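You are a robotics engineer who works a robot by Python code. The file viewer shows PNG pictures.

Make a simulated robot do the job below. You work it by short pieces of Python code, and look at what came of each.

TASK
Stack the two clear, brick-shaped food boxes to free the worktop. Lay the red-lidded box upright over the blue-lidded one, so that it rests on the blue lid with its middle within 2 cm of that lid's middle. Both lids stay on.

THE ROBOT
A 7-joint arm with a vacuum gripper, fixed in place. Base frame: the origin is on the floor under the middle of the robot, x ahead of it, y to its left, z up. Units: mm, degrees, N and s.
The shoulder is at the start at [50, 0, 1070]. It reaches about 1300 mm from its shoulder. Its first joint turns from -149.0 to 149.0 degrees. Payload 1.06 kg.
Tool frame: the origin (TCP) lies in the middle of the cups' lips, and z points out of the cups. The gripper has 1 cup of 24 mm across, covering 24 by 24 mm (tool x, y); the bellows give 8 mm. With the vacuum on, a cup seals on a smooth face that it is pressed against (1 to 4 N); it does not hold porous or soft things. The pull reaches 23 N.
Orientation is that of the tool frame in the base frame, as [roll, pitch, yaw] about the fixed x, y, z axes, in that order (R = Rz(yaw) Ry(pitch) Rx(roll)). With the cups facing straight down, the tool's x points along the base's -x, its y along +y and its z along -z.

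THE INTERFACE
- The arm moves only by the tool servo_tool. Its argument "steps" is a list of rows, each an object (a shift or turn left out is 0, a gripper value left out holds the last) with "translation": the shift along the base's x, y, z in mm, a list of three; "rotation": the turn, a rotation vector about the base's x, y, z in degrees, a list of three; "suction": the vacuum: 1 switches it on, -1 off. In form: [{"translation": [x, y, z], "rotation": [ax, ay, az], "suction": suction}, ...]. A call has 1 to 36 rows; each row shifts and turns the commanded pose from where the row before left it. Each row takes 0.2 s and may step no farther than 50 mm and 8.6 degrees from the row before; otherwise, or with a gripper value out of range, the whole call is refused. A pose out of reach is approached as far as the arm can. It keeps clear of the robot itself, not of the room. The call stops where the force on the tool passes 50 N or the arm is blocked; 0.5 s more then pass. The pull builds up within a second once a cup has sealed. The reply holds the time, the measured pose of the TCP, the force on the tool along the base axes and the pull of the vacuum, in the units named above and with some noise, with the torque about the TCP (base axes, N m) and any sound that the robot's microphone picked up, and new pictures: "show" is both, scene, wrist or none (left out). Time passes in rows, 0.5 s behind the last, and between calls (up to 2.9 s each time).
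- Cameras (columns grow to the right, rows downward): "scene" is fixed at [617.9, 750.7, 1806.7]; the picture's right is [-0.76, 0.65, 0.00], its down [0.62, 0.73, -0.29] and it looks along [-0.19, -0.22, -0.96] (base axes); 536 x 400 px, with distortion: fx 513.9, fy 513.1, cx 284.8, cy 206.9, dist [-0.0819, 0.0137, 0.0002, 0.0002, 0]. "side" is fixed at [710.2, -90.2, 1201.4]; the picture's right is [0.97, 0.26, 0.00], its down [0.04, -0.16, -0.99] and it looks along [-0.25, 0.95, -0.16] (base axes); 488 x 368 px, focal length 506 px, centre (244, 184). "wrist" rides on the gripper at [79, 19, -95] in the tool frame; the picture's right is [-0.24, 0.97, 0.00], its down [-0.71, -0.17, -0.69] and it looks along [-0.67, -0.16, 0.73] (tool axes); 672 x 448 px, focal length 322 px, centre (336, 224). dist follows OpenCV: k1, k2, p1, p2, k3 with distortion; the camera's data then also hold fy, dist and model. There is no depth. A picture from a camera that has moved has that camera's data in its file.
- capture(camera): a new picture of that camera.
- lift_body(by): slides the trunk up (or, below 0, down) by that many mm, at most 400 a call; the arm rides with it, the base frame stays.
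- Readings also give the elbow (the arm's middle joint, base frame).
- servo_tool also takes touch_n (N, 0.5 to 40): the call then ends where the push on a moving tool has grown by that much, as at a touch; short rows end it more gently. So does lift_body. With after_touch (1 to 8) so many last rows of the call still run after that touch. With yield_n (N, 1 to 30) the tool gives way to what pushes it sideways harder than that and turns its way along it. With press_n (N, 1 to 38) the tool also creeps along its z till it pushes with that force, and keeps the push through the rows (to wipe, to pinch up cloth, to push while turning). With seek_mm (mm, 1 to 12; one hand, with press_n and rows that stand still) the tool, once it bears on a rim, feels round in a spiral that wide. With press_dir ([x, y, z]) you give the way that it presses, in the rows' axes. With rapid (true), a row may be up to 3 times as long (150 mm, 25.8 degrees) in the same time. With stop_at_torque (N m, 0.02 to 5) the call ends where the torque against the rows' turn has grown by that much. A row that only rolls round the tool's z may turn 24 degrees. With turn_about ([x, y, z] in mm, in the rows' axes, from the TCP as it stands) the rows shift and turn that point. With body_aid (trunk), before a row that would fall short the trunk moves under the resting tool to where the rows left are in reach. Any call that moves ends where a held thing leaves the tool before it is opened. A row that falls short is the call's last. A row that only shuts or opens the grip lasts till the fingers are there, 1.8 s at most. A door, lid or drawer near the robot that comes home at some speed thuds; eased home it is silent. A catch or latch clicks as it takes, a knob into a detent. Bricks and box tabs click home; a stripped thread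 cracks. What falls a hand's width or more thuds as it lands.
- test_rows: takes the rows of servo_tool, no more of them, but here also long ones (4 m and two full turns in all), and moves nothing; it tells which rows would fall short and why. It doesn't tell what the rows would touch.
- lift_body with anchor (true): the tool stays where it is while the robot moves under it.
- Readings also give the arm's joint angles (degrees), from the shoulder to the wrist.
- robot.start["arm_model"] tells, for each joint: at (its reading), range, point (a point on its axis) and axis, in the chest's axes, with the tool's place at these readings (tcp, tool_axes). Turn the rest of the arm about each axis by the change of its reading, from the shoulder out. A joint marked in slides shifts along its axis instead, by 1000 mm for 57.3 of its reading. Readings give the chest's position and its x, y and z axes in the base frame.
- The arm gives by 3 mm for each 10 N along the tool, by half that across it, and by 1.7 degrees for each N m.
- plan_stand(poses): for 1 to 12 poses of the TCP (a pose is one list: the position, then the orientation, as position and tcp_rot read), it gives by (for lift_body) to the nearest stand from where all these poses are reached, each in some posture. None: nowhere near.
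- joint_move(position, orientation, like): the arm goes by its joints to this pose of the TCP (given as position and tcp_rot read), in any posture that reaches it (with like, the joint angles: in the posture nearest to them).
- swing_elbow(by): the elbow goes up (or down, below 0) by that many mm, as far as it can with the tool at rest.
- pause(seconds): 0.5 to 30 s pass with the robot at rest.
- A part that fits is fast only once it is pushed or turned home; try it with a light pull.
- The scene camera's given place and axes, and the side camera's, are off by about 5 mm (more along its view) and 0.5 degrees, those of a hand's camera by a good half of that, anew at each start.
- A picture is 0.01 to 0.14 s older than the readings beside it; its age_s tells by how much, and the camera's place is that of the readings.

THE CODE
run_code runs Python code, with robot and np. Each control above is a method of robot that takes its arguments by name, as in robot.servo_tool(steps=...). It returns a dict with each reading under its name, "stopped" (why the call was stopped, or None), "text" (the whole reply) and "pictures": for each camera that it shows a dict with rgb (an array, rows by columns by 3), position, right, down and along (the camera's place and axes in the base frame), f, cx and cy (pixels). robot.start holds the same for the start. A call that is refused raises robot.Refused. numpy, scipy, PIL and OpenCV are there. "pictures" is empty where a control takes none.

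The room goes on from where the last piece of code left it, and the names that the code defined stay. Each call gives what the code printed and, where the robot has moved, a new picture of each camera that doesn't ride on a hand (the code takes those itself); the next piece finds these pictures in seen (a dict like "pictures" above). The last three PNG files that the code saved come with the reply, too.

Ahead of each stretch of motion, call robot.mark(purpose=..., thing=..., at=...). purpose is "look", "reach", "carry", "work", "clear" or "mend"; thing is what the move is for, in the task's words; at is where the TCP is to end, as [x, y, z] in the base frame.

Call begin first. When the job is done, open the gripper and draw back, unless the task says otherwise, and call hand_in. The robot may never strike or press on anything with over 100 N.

Request:
begin()

```text
The code runs in /workdir/runs/start0.
t: 0.0
position: [471.1, 489.1, 1143.6]
tcp_rot: [179.9, 0.0, -179.9]
force: [-0.7, 0.4, 0.2]
moment: [-0.01, 0.0, 0.01]
pull: 0.0
joint angles: [-49.3, 112.4, 6.2, 6.2, 0.0, -112.4, 49.3]
elbow: [410.9, 420.3, 1297.7]
trunk travel left (down, up): [-565.0, 145.0]
chest position: [-0.5, 1.4, 1071.1]
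chest axes: [[1.0, 0.0, 0.0], [0.0, 1.0, -0.0001], [0.0, 0.0001, 1.0]]
at 0 s; pictures: scene, side
```

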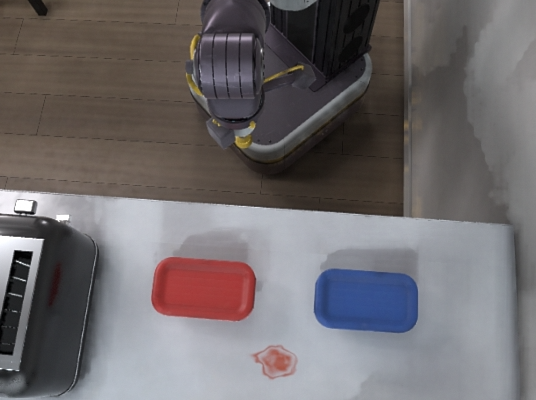

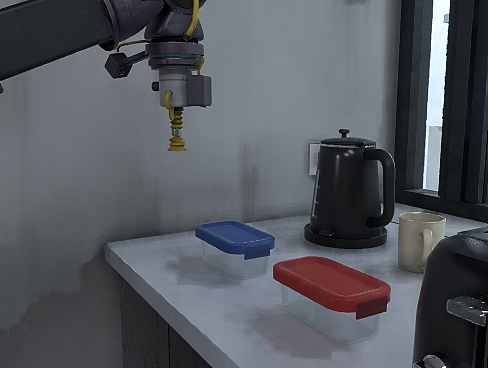

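```python
from PIL import Image
import cv2
print(robot.start.keys())
print(robot.start['arm_model'])
P={}
for c in ['scene','side','wrist']:
    r=robot.capture(camera=c)
    p=r['pictures'][c]; P[c]=p
    print(c,{k:v for k,v in p.items() if k!='rgb'})
    im=Image.fromarray(p['rgb']); im=im.resize((im.width*2,im.height*2),Image.LANCZOS); im.save(c+'.png')
```

```text
dict_keys(['stopped', 'text', 't', 'position', 'tcp_rot', 'force', 'moment', 'pull', 'joint angles', 'elbow', 'trunk travel left (down, up)', 'chest position', 'chest axes', 'pictures', 'arm_model'])
{'at': [-49.33, 112.44, 6.23, 6.23, 0.0, -112.44, 49.32], 'range': [[-147.0, 147.0], [38.0, 138.0], [0.0, 18.0], [0.0, 18.0], [-164.0, 164.0], [-115.0, 115.0], [-172.0, 172.0]], 'point': [[50.0, -0.1, -129.9], [50.0, -0.2, 0.1], [332.3, 328.4, 179.1], [409.8, 418.6, 228.2], [409.8, 418.6, 228.2], [470.1, 488.7, 266.4], [470.1, 488.7, 201.4]], 'axis': [[0.0, 0.0001, -1.0], [0.7584, -0.6517, -0.0001], [0.6024, 0.7009, 0.3819], [0.6024, 0.7009, 0.3819], [0.6024, 0.7009, 0.3819], [0.7584, -0.6518, -0.0001], [0.0, 0.0001, -1.0]], 'slides': [False, False, True, True, False, False, False], 'tcp': [470.1, 488.7, 73.4], 'tool_axes': [[-1.0, -0.0001, 0.0], [-0.0001, 1.0, 0.0001], [0.0, 0.0001, -1.0]]}
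scene {'position': array([ 617.9,  750.7, 1806.7]), 'right': array([-0.7594,  0.6507,  0.    ]), 'down': array([ 0.6224,  0.7264, -0.2916]), 'along': array([-0.1897, -0.2214, -0.9566]), 'f': 513.9, 'cx': 284.8, 'cy': 206.9, 'fy': 513.1, 'dist': array([-0.0819,  0.0137,  0.0002,  0.0002,  0.    ]), 'model': 'radial', 'age_s': 0.092}
side {'position': array([ 710.2,  -90.2, 1201.4]), 'right': array([0.9662, 0.2578, 0.    ]), 'down': array([ 0.0416, -0.1557, -0.9869]), 'along': array([-0.2544,  0.9536, -0.1612]), 'f': 505.5, 'cx': 244.0, 'cy': 184.0, 'age_s': 0.078}
wrist {'position': array([ 390.6,  508.7, 1237.4]), 'right': array([0.2356, 0.9719, 0.0014]), 'down': array([ 0.7069, -0.1724,  0.6859]), 'along': array([ 0.6669, -0.1606, -0.7276]), 'f': 321.9, 'cx': 336.0, 'cy': 224.0, 'age_s': 0.101}
at 0 s; pictures: scene.png, side.png, wrist.png
```

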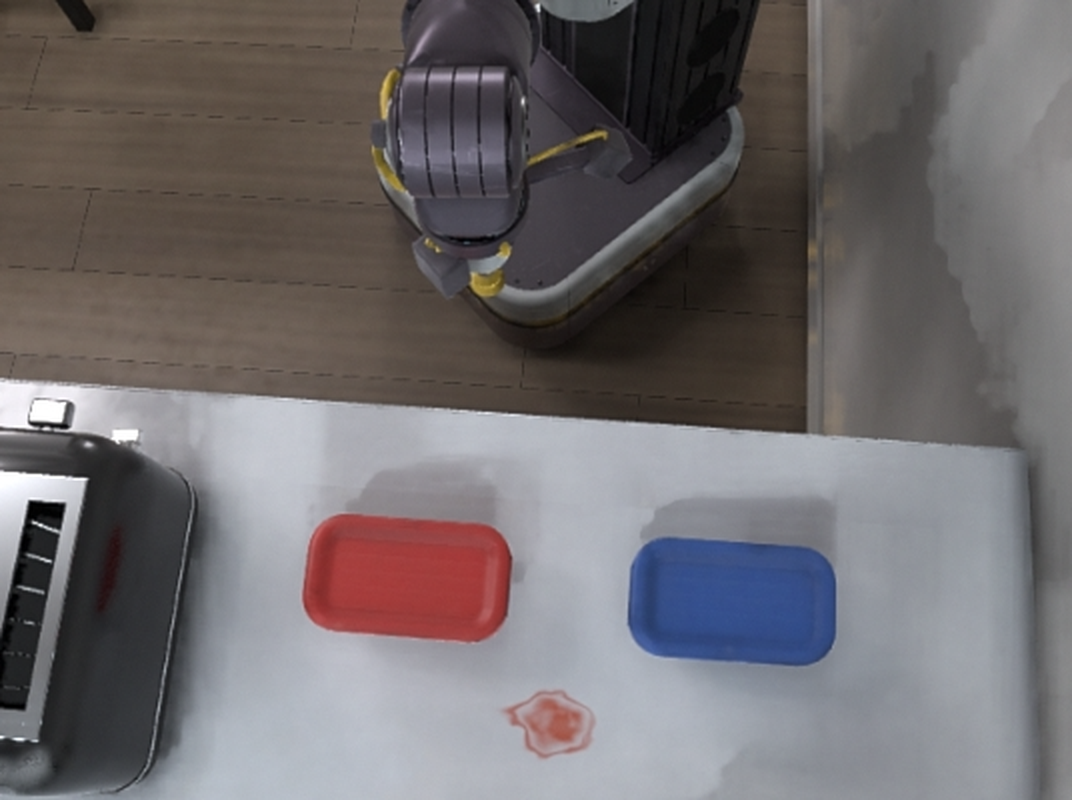

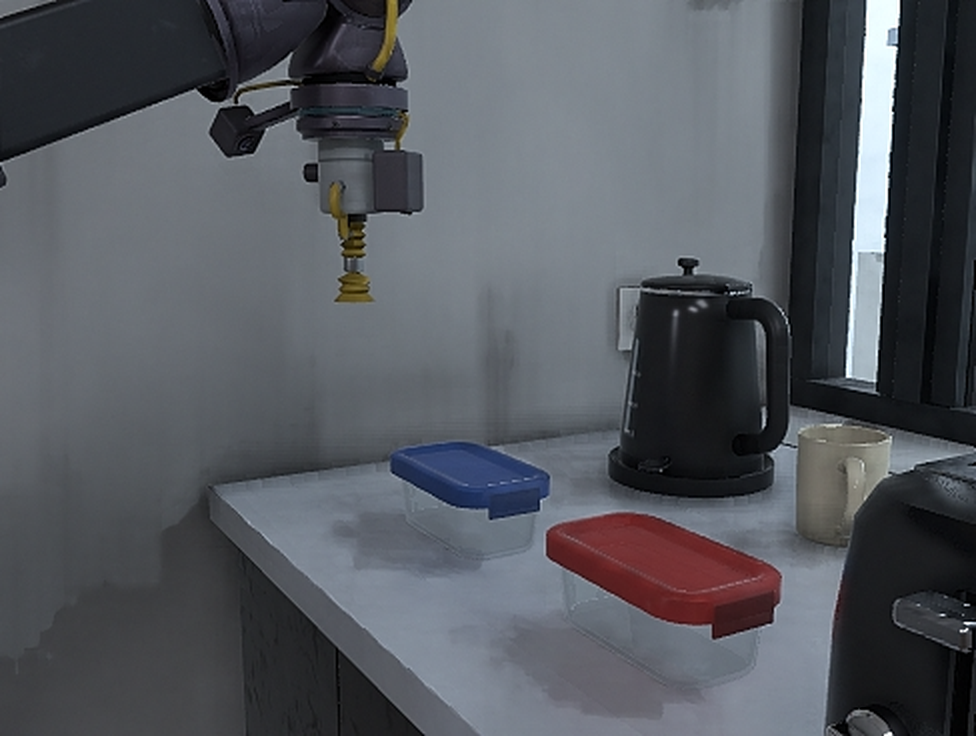

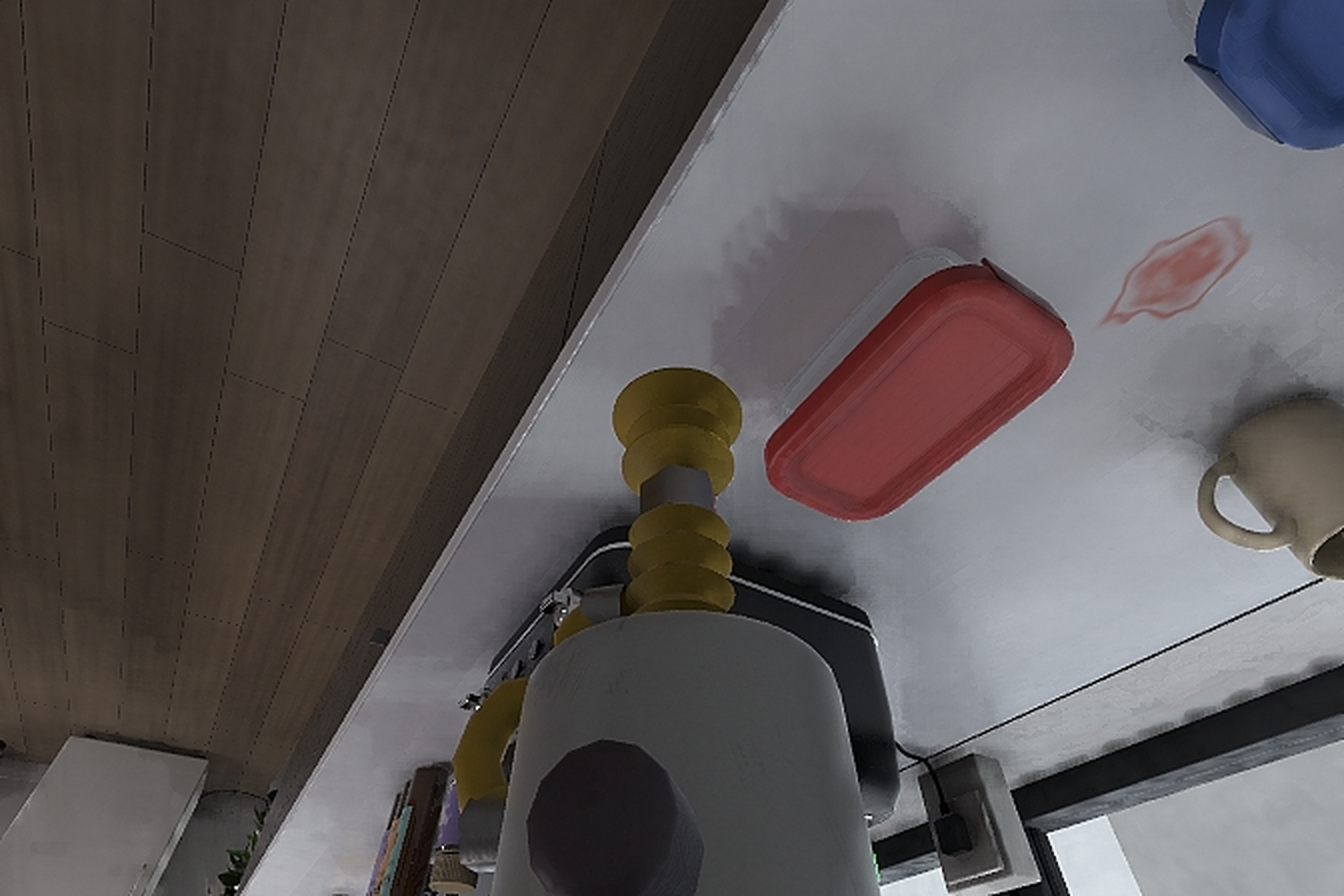

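```python
A={}
for c in ['scene','side','wrist']:
    A[c]=np.mean([robot.capture(camera=c)['pictures'][c]['rgb'].astype(float) for i in range(6)],0)
def crop(img,box,s,name,gam=1.0):
    a=(255*(np.clip(img,0,255)/255.)**gam).astype(np.uint8)
    im=Image.fromarray(a).crop(box); im=im.resize((im.width*s,im.height*s),Image.BICUBIC); im.save(name)
crop(A['scene'],(130,220,440,360),4,'a.png',0.8)
crop(A['side'],(180,200,410,360),6,'b.png',0.7)
crop(A['wrist'],(360,0,672,280),4,'c.png',0.7)
```

```text
at 0 s; pictures: a.png, b.png, c.png
```

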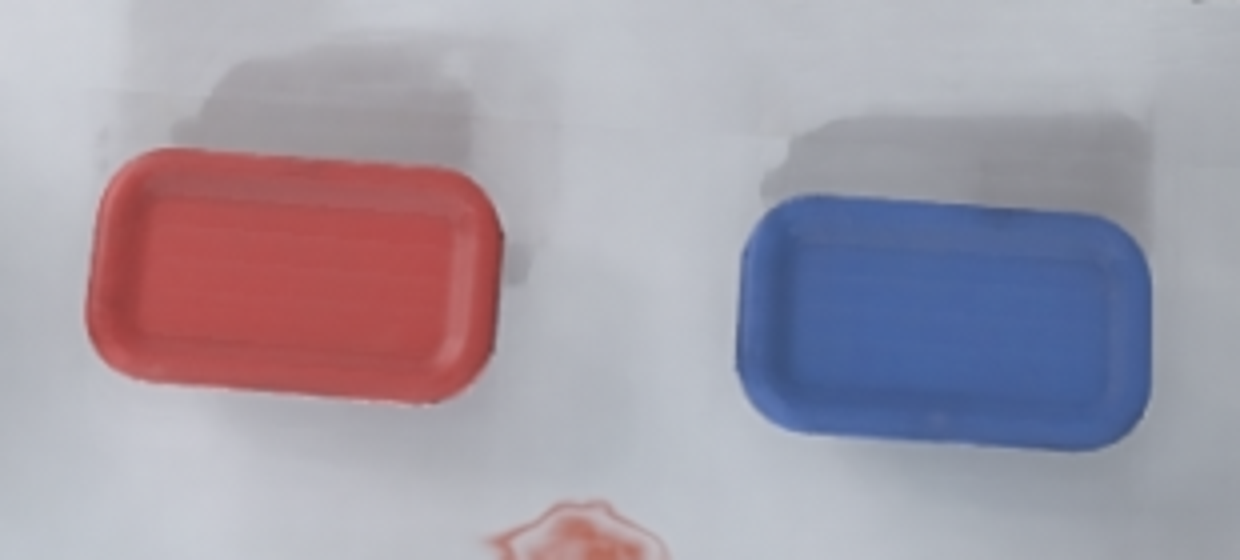

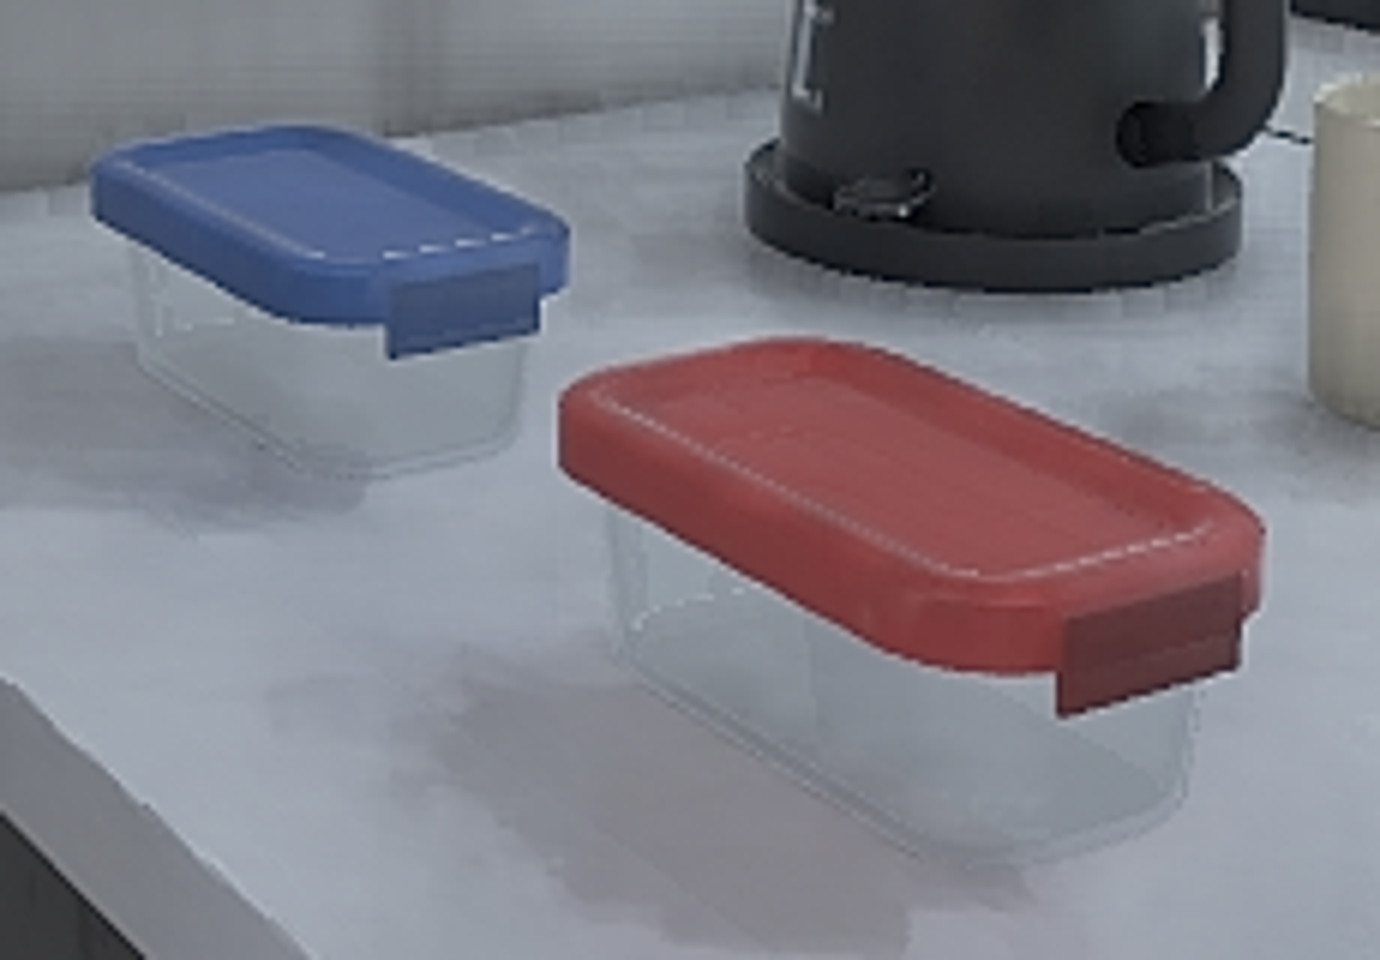

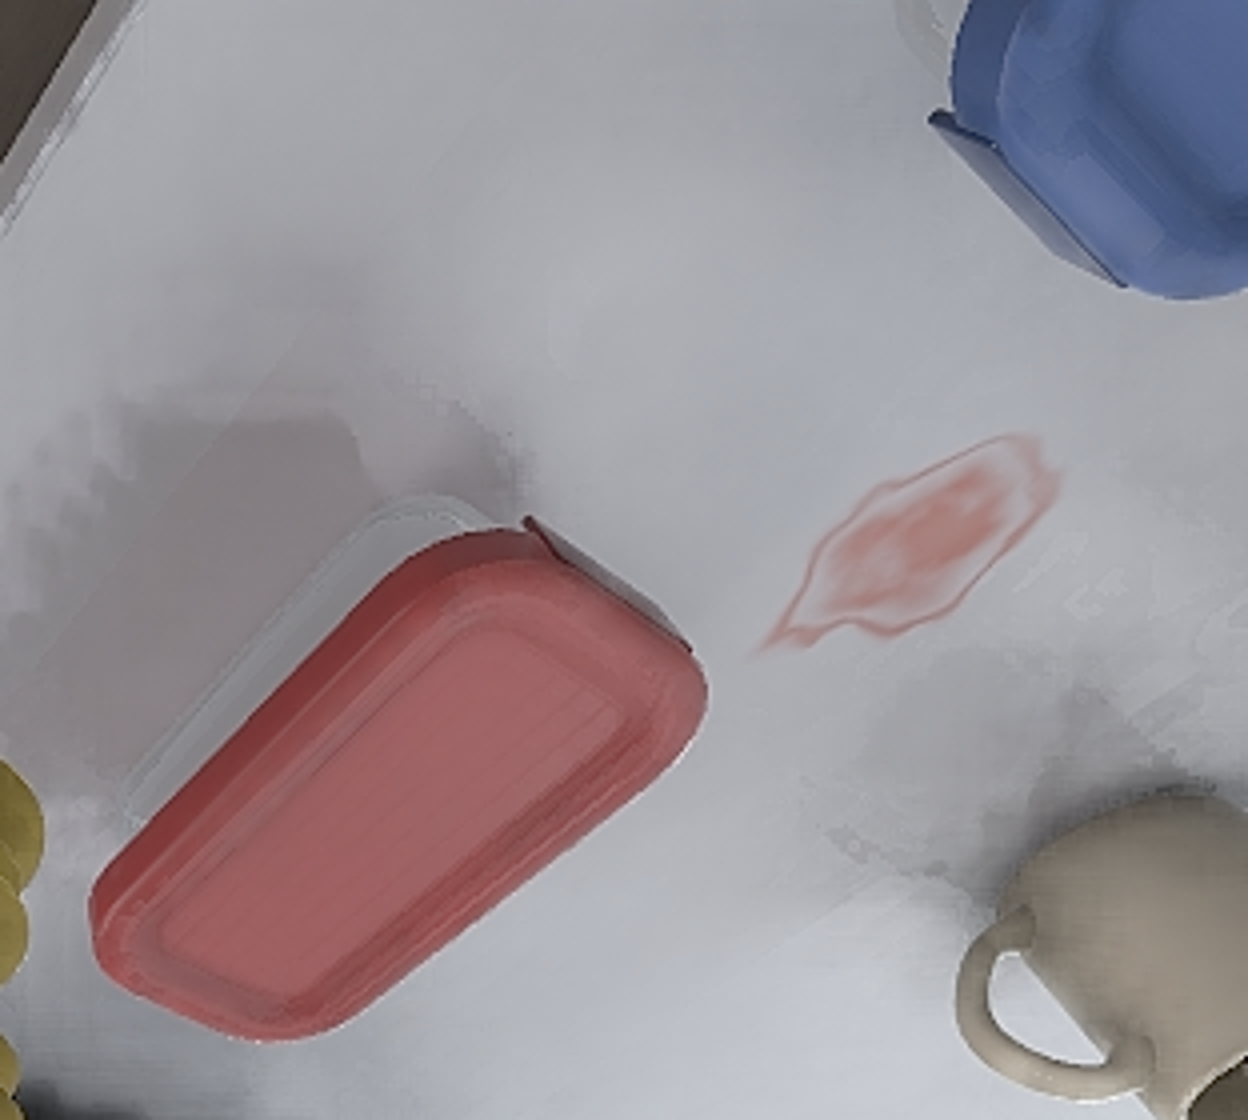

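```python
from scipy.spatial.transform import Rotation as Rot
from scipy.optimize import least_squares
def camR(p):
    R=np.array([p['right'],p['down'],p['along']],float)
    u,s,vt=np.linalg.svd(R); return u@vt
def proj(p,X,d=None):
    X=np.atleast_2d(X).astype(float)
    R=camR(p); o=np.array(p['position'],float)
    if d is not None:
        o=o+d[:3]; R=Rot.from_rotvec(np.radians(d[3:])).as_matrix()@R
    Y=(X-o)@R.T
    x=Y[:,0]/Y[:,2]; y=Y[:,1]/Y[:,2]
    if 'dist' in p:
        k1,k2,p1,p2,k3=p['dist']; r2=x*x+y*y; k=1+k1*r2+k2*r2**2+k3*r2**3
        x,y=x*k+2*p1*x*y+p2*(r2+2*x*x), y*k+p1*(r2+2*y*y)+2*p2*x*y
    return np.c_[p['f']*x+p['cx'],p.get('fy',p['f'])*y+p['cy']]
def ray(p,uv):
    K=np.array([[p['f'],0,p['cx']],[0,p.get('fy',p['f']),p['cy']],[0,0,1]])
    n=cv2.undistortPoints(np.array(uv,float).reshape(-1,1,2),K,np.array(p.get('dist',np.zeros(5)))).reshape(-1,2)
    d=np.c_[n,np.ones(len(n))]@camR(p); return d/np.linalg.norm(d,axis=1,keepdims=True)
def onz(p,uv,z):
    d=ray(p,uv); o=np.array(p['position']); return o+d*((z-o[2])/d[:,2])[:,None]
def tri(obs):
    M=np.zeros((3,3)); b=np.zeros(3)
    for p,uv in obs:
        d=ray(p,uv)[0]; Q=np.eye(3)-np.outer(d,d); M+=Q; b+=Q@p['position']
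    X=np.linalg.solve(M,b)
    return X.round(1),[ (proj(p,X)[0]-uv).round(1) for p,uv in obs]
print('red',tri([(P['scene'],(130+295/4,220+276/4)),(P['side'],(180+905/6,200+455/6)),(P['wrist'],(360+385/4,830/4))]))
print('blue',tri([(P['scene'],(130+945/4,220+323/4)),(P['side'],(180+328/6,200+195/6))]))
print('stain tip',tri([(P['scene'],(252,355)),(P['wrist'],(360+760/4,650/4))]))
print('corner',tri([(P['scene'],(512,225)),(P['side'],(105,243))]))
print('tcp',proj(P['scene'],robot.start['position']),proj(P['side'],robot.start['position']),proj(P['wrist'],robot.start['position']))
def score(img,col):
    r,g,b=[img[...,i] for i in range(3)]
    s=r+g+b+1
    return (r-(g+b)/2)/s if col=='red' else (b-r)/s
from scipy import ndimage as ni
def contour(img,col,seed,th=None,S=4):
    r,g,b=[img[...,i].astype(float) for i in range(3)]
    sc=score(img.astype(float),col)
    big=cv2.resize(sc,None,fx=S,fy=S,interpolation=cv2.INTER_LINEAR)
    if th is None: th=0.13 if col=='red' else 0.17
    lab,n=ni.label(big>th); m=ni.binary_fill_holes(lab==lab[int(seed[1]*S),int(seed[0]*S)])
    cs,_=cv2.findContours(m.astype(np.uint8),cv2.RETR_EXTERNAL,cv2.CHAIN_APPROX_NONE)
    c=max(cs,key=len)[:,0,:]
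    c=(c+0.5)/S
    h,w=img.shape[:2]
    return c[(c[:,0]>1)&(c[:,1]>1)&(c[:,0]<w-1)&(c[:,1]<h-1)][::4]
C={('scene','red'):contour(A['scene'],'red',(204,289)),('scene','blue'):contour(A['scene'],'blue',(366,300)),
('side','red'):contour(A['side'],'red',(330,276)),('side','blue'):contour(A['side'],'blue',(235,232),0.2),
('wrist','red'):contour(A['wrist'],'red',(456,207)),('wrist','blue'):contour(A['wrist'],'blue',(650,30))}
boxes={'scene':((130,220,440,360),4),'side':((180,200,410,360),6),'wrist':((360,0,672,280),4)}
def overlay(img,box,s,ptsl,name):
    a=(255*(np.clip(img,0,255)/255.)**0.75).astype(np.uint8)
    im=Image.fromarray(a).crop(box); im=np.array(im.resize((im.width*s,im.height*s),Image.BICUBIC))
    for pts,colr in ptsl:
        for u,v in pts: cv2.circle(im,(int((u-box[0])*s),int((v-box[1])*s)),1,colr,-1)
    Image.fromarray(im).save(name)
for c in boxes: overlay(A[c],*boxes[c],[(C[c,'red'],(0,255,0)),(C[c,'blue'],(255,255,0))],c+'_o.png')
```

```text
red (array([648.2, 580.6, 966. ]), [array([-0.7,  3.7]), array([-4.5, -0.5]), array([-3.1,  1.7])])
blue (array([459.7, 764.8, 967.7]), [array([-1.7,  2.4]), array([-2.6, -0.5])])
stain tip (array([652.4, 705.9, 911.2]), [array([-0., -0.]), array([ 0., -0.])])
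corner (array([148.8, 842.7, 904.6]), [array([-1.2,  2.5]), array([-2.3, -0.8])])
tcp [[242.95936034 144.27578443]] [[177.67304728 148.99619708]] [[335.44454293 213.56004976]]
at 0 s; pictures: scene_o.png, side_o.png, wrist_o.png
```

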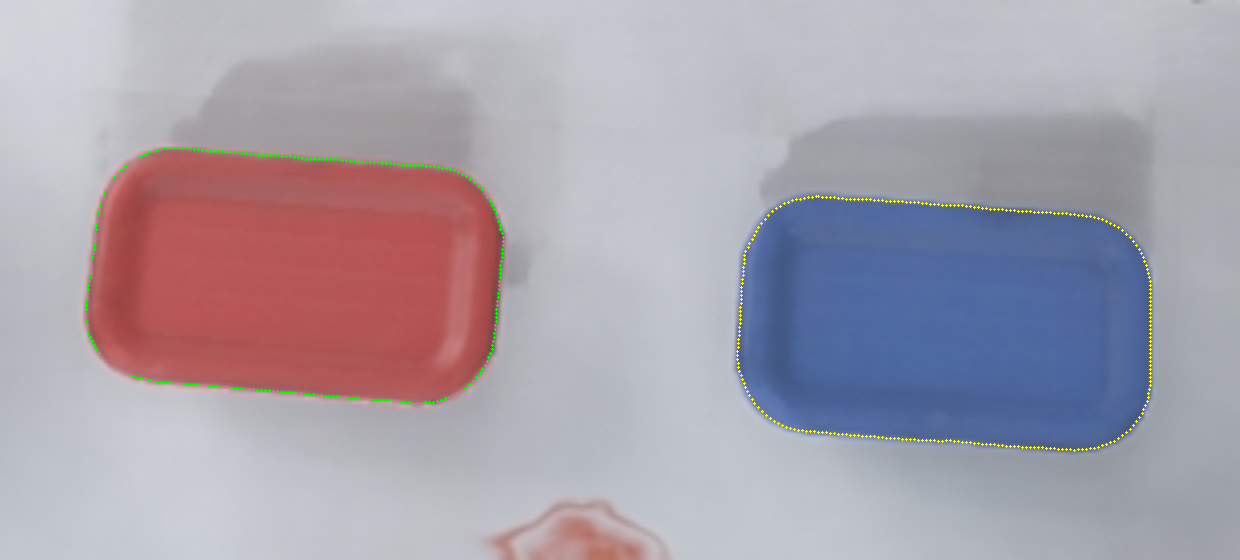

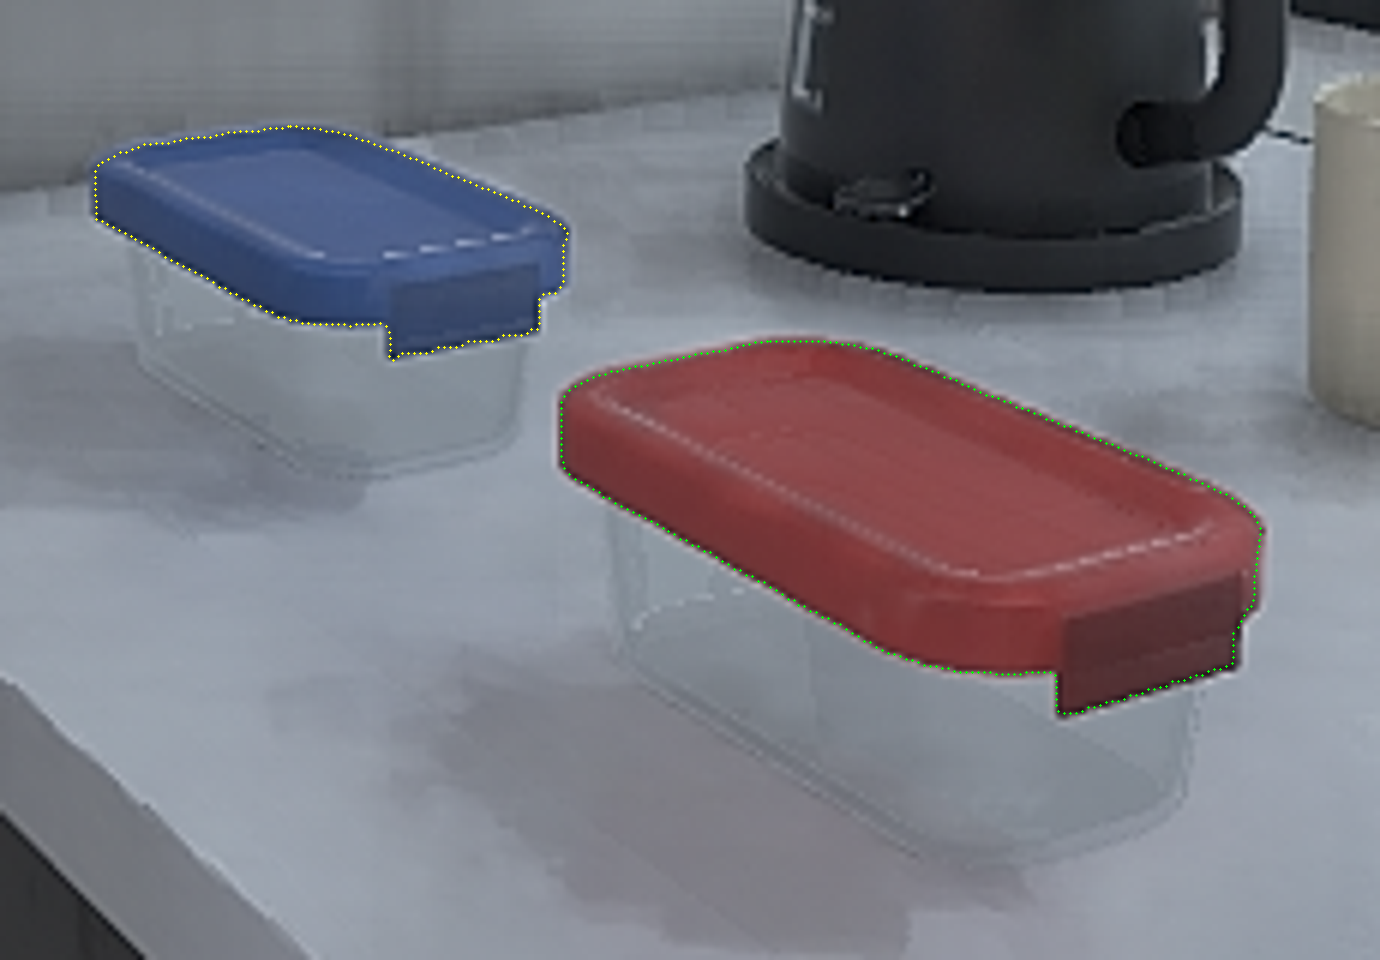

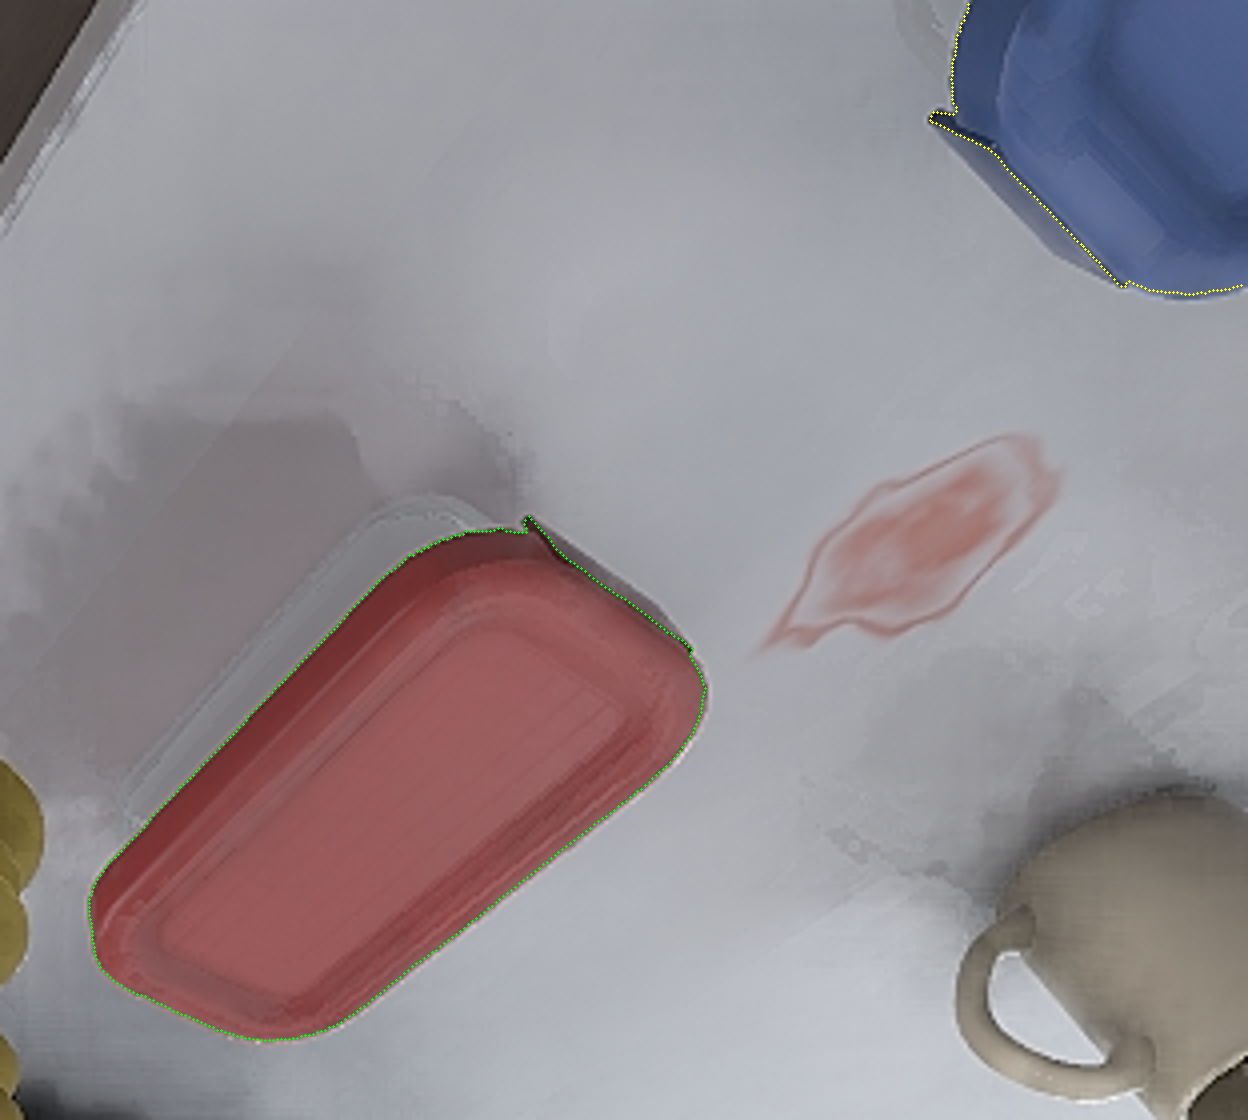

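```python
from scipy.spatial import ConvexHull
def rrect(cx,cy,yaw,L,W,r,z,n=8):
    pts=[]
    for i,(sx,sy) in enumerate([(1,1),(-1,1),(-1,-1),(1,-1)]):
        a=np.linspace(0,np.pi/2,n)+i*np.pi/2
        pts.append(np.c_[sx*(L/2-r)+r*np.cos(a),sy*(W/2-r)+r*np.sin(a)])
    q=np.vstack(pts); c,s=np.cos(np.radians(yaw)),np.sin(np.radians(yaw))
    return np.c_[cx+c*q[:,0]-s*q[:,1],cy+s*q[:,0]+c*q[:,1],np.full(len(q),z)]
def lid(cx,cy,yaw,z,L,W,r,h):
    return np.vstack([rrect(cx,cy,yaw,L,W,r,z-h),rrect(cx,cy,yaw,L,W,r,z-3),rrect(cx,cy,yaw,L-8,W-8,r-4,z)])
def sd(uv,pts):
    H=ConvexHull(uv); return (pts@H.equations[:,:2].T+H.equations[:,2]).max(1)
cams=['scene','side','wrist']
tcp0=np.array(robot.start['position'])
def res(x):
    d={c:x[12+6*i:18+6*i] for i,c in enumerate(cams)}
    out=[]
    for (c,col),pts in C.items():
        b=x[0:4] if col=='red' else x[4:8]
        e=sd(proj(P[c],lid(*b,*x[8:12]),d[c]),pts)
        out.append(np.sign(e)*np.sqrt(np.log1p((e/0.6)**2))*0.6)
    for c in cams:
        k=0.6 if c=='wrist' else 1
        out.append(d[c][:3]/(4*k)); out.append(d[c][3:]/(0.35*k))
    out.append([(x[3]-x[7])/1.0])
    out.append((proj(P['side'],tcp0,d['side'])[0]-[177.3,151])/0.7)
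    out.append((proj(P['scene'],tcp0,d['scene'])[0]-[243.5,141])/1.5)
    out.append((proj(P['wrist'],tcp0,d['wrist'])[0]-[338.7,210])/2.5)
    return np.concatenate(out)
x0=np.r_[648,580,-44,968,460,765,-44,968,170,98,24,15,np.zeros(18)]
s=least_squares(res,x0); X=s.x
np.set_printoptions(precision=2,suppress=True)
print(X[:4],X[4:8],X[8:12],X[12:].reshape(3,6),s.cost,sep='\n')
D={c:X[12+6*i:18+6*i] for i,c in enumerate(cams)}
print('sd',np.sqrt(np.diag(np.linalg.inv(s.jac.T@s.jac)))[:12])
def dense(q):
    return np.vstack([np.linspace(q[i],q[(i+1)%len(q)],max(2,int(np.linalg.norm(q[i]-q[(i+1)%len(q)])/2))) for i in range(len(q))])
for c in boxes:
    l=[]
    for b in (X[:4],X[4:8]):
        for z in (b[3]-3,b[3]-X[11]): l.append((proj(P[c],dense(rrect(*b[:3],*X[8:11],z)),D[c]),(0,255,0)))
        l.append((proj(P[c],dense(rrect(*b[:3],X[8]-24,X[9]-24,14,908)),D[c]),(255,255,0)))
    overlay(A[c],*boxes[c],l,c+'_o.png')
```

```text
[649.41 578.16 -44.84 970.61]
[459.86 766.85 -44.88 970.76]
[166.15  95.06  28.19  17.43]
[[ 3.95 -0.65  1.39  0.3  -0.04 -0.04]
 [ 1.91  1.59  1.31 -0.08  0.29 -0.11]
 [ 2.61 -0.68 -0.96 -0.01  0.16  0.02]]
125.76537480723736
sd [1.18 1.19 0.2  1.42 1.16 1.68 0.24 1.53 0.75 0.46 0.34 0.32]
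at 0 s; pictures: scene_o.png, side_o.png, wrist_o.png
```

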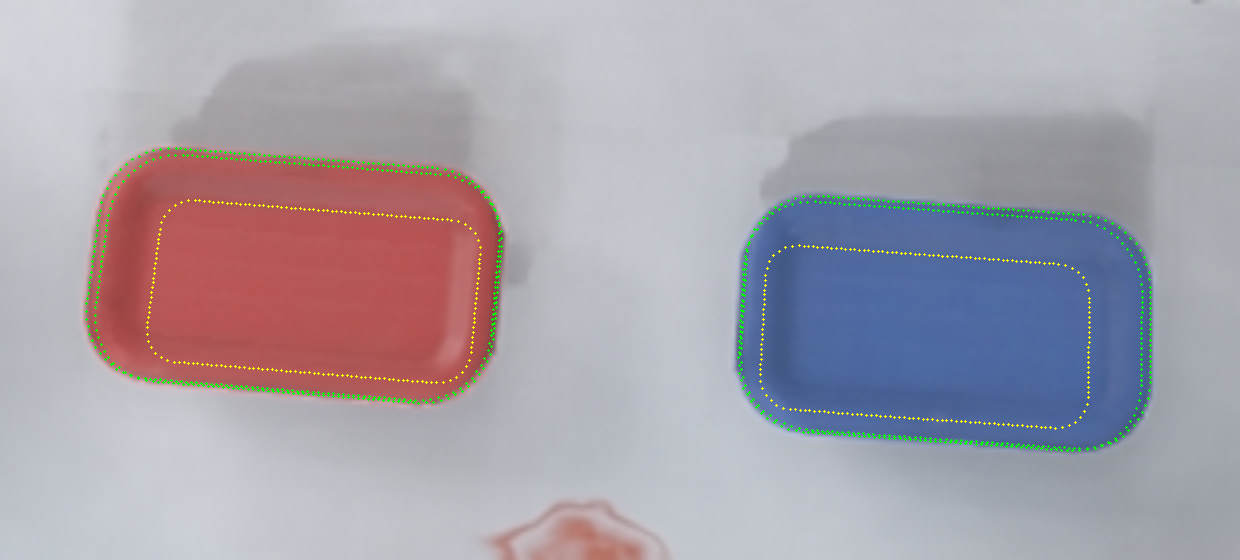

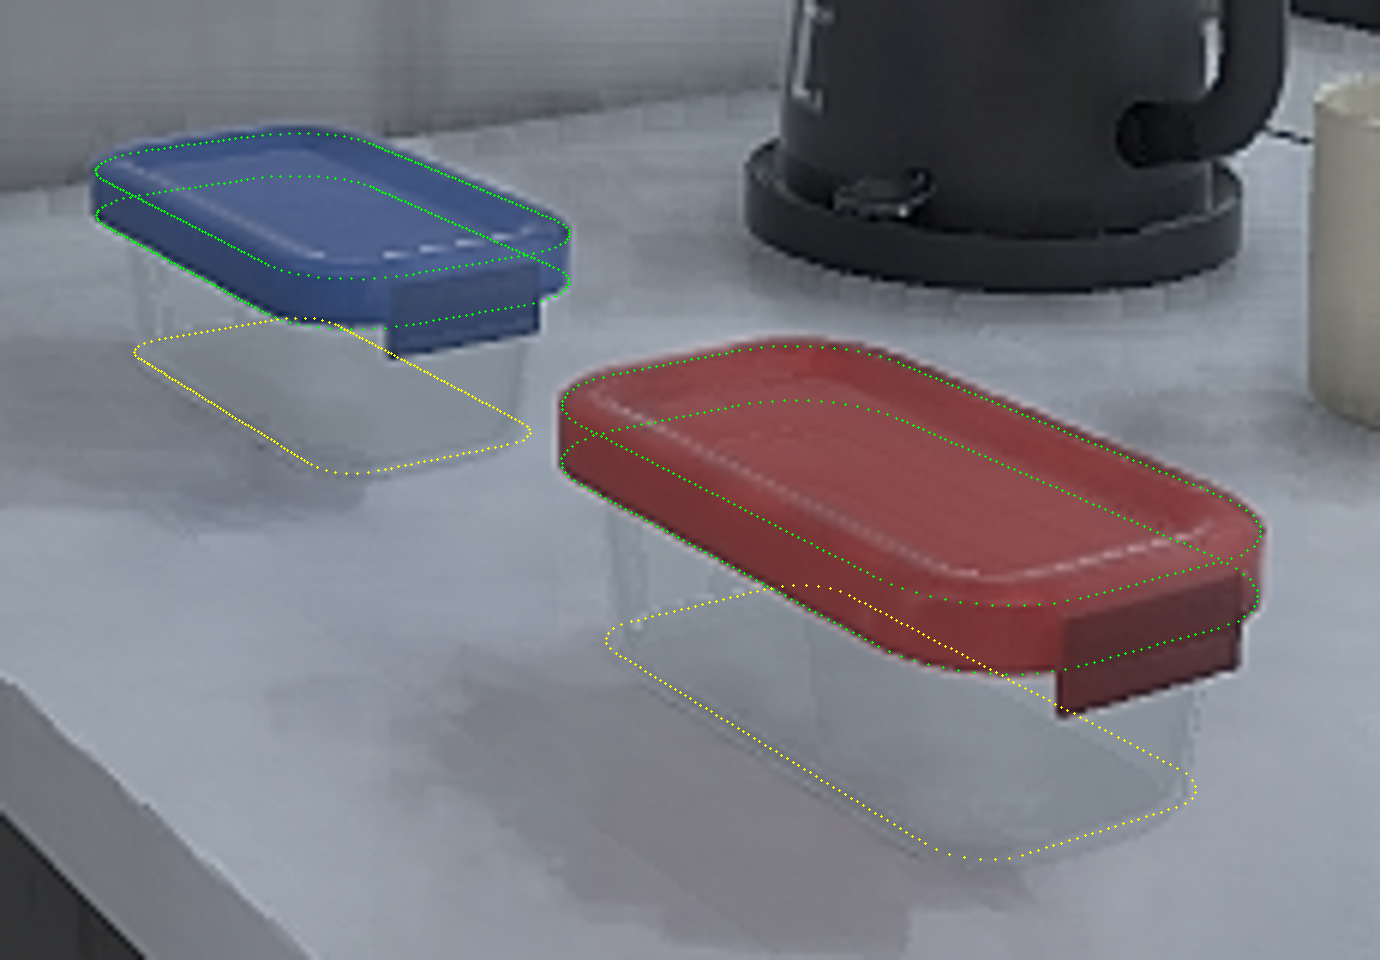

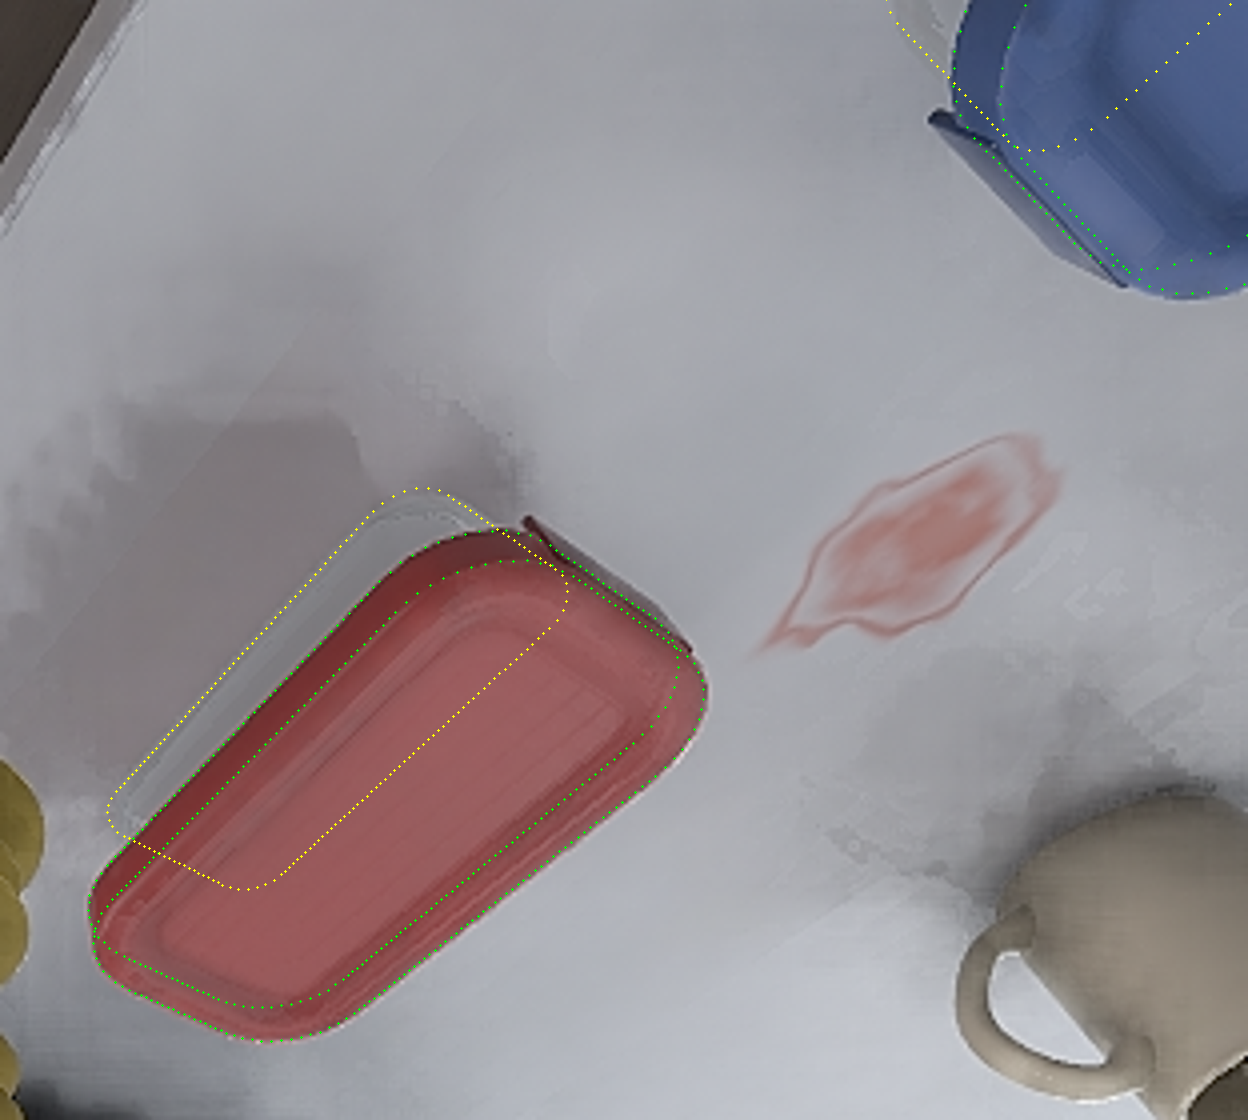

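```python
red=X[:2].copy(); blue=X[4:6].copy()
def bez(ctrl,n,ease=True):
    ctrl=np.array(ctrl,float); from math import comb
    k=len(ctrl)-1; t=np.linspace(0,1,600)
    B=sum(comb(k,i)*((1-t)**(k-i)*t**i)[:,None]*ctrl[i] for i in range(k+1))
    sL=np.r_[0,np.cumsum(np.linalg.norm(np.diff(B,axis=0),axis=1))]
    u=np.linspace(0,1,n+1); u=u*u*(3-2*u) if ease else u
    return np.c_[[np.interp(u*sL[-1],sL,B[:,j]) for j in range(3)]].T
def rows(pts): return [{'translation':[float(v) for v in d]} for d in np.diff(pts,axis=0)]
way=np.array([tcp0,[*red,1010],[*red,960],[*red,1060],[*blue,1060],[*blue,1020],[*blue,1120]])
print(robot.test_rows(steps=rows(way))['text'])
p1=bez([tcp0,[*(tcp0[:2]*0.4+red*0.6),1130],[*red,1090],[*red,985]],11)
print(p1,np.linalg.norm(np.diff(p1,axis=0),axis=1))
print(robot.test_rows(steps=rows(p1))['text'])
print('kettle',onz(P['side'],[(345,238)],905),'mug',onz(P['side'],[(420,267)],905))
```

```text
every row is in reach
[[ 471.1   489.1  1143.6 ]
 [ 476.99  492.04 1142.82]
 [ 493.08  500.08 1140.33]
 [ 516.97  512.01 1135.51]
 [ 546.03  526.53 1127.19]
 [ 577.21  542.1  1113.72]
 [ 606.54  556.75 1093.36]
 [ 629.28  568.1  1066.11]
 [ 642.53  574.72 1036.12]
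 [ 647.97  577.44 1009.72]
 [ 649.31  578.11  991.62]
 [ 649.41  578.16  985.  ]] [ 6.62 18.16 27.14 33.54 37.36 38.59 37.26 33.44 27.1  18.16  6.62]
every row is in reach
kettle [[ 646.92 1008.71  905.  ]] mug [[791.65 843.11 905.  ]]
at 0 s; pictures: scene, side
```

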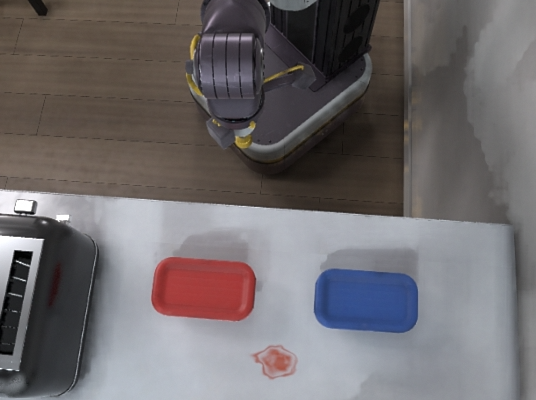

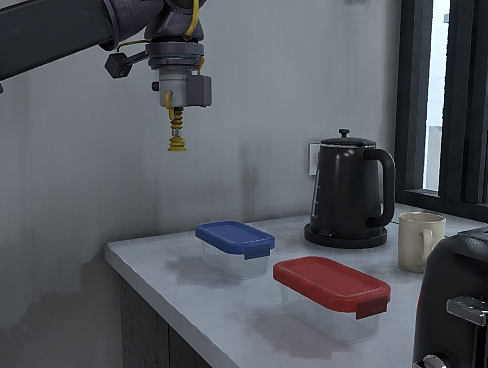

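```python
robot.mark(purpose='reach',thing='red-lidded box',at=[float(red[0]),float(red[1]),964.0])
r=robot.servo_tool(steps=rows(p1),show='wrist'); print(r['text'])
r1=r; W1=r['pictures']['wrist']
l=[(proj(W1,dense(rrect(*X[:3],*X[8:11],z)),D['wrist']),(0,255,0)) for z in (X[3]-3,X[3]-X[11])]
overlay(W1['rgb'],(0,0,672,448),2,l,'w.png')
```

```text
t: 2.6
position: [648.8, 579.1, 984.8]
tcp_rot: [179.9, 0.0, -179.9]
force: [0.8, -0.2, 0.6]
moment: [-0.03, -0.03, 0.02]
pull: 0.1
joint angles: [-44.0, 97.4, 10.3, 10.3, 0.0, -97.4, 44.0]
elbow: [579.3, 507.1, 1163.2]
joints allow a turn about the tool's z of: [120.0, -210.0]
trunk travel left (down, up): [-565.0, 145.0]
chest position: [-0.4, 1.4, 1071.1]
chest axes: [[1.0, 0.0, -0.0001], [0.0, 1.0, -0.0002], [0.0001, 0.0002, 1.0]]
at 3 s; pictures: scene, side, w.png
```

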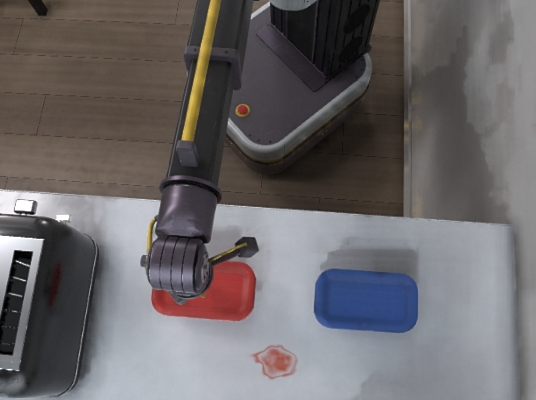

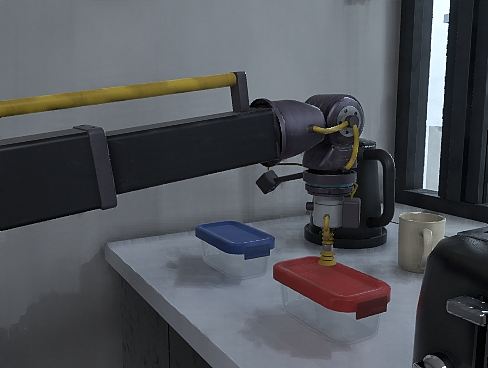

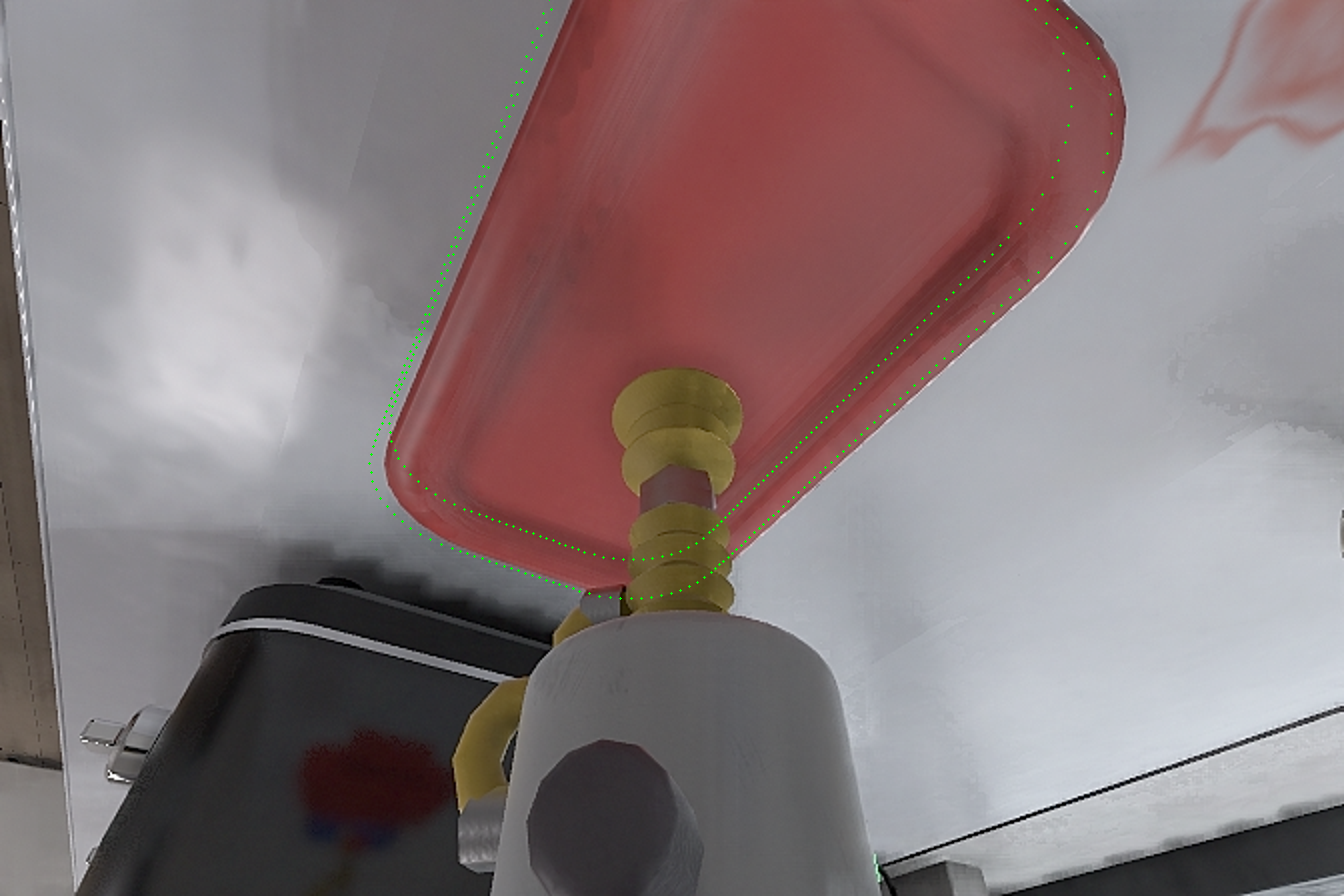

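```python
c1=contour(W1['rgb'],'red',(380,100))
keep=~((c1[:,0]>285)&(c1[:,0]<378)&(c1[:,1]>178)) & ~((c1[:,0]>520)&(c1[:,1]<25))
c1=c1[keep][::3]
tcp1=np.array(r1['position'])
S1=np.mean([robot.capture(camera='side')['pictures']['side']['rgb'].astype(float) for i in range(4)],0)
def cupring(t): 
    a=np.linspace(0,2*np.pi,40); return np.c_[t[0]+12*np.cos(a),t[1]+12*np.sin(a),np.full(40,t[2])]
def res2(x):
    e=sd(proj(W1,lid(*x[:4],*x[8:12]),x[24:30]),c1)
    return np.r_[res(x),np.sign(e)*np.sqrt(np.log1p((e/1.2)**2))*0.6]
s=least_squares(res2,X); X=s.x
print(X[:4],X[4:8],X[8:12],X[12:].reshape(3,6),s.cost,sep='\n')
D={c:X[12+6*i:18+6*i] for i,c in enumerate(cams)}
l=[(proj(W1,dense(rrect(*X[:3],*X[8:11],z)),D['wrist']),(0,255,0)) for z in (X[3]-3,X[3]-X[11])]+[(proj(W1,cupring(tcp1),D['wrist']),(0,255,255))]
overlay(W1['rgb'],(0,0,672,448),2,l,'w.png')
overlay(S1,(290,220,370,290),10,[(proj(P['side'],cupring(tcp1),D['side']),(0,255,255))],'s.png')
```

```text
[650.71 580.92 -44.64 969.02]
[459.05 770.61 -44.73 969.09]
[167.5   95.84  28.5   17.83]
[[ 4.15  1.14  6.74  0.43 -0.07  0.13]
 [ 4.44 -2.08  1.59 -0.09  0.36 -0.01]
 [ 2.01 -1.48 -0.57 -0.07 -0.26  0.07]]
133.62944343318875
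at 3 s; pictures: w.png, s.png
```

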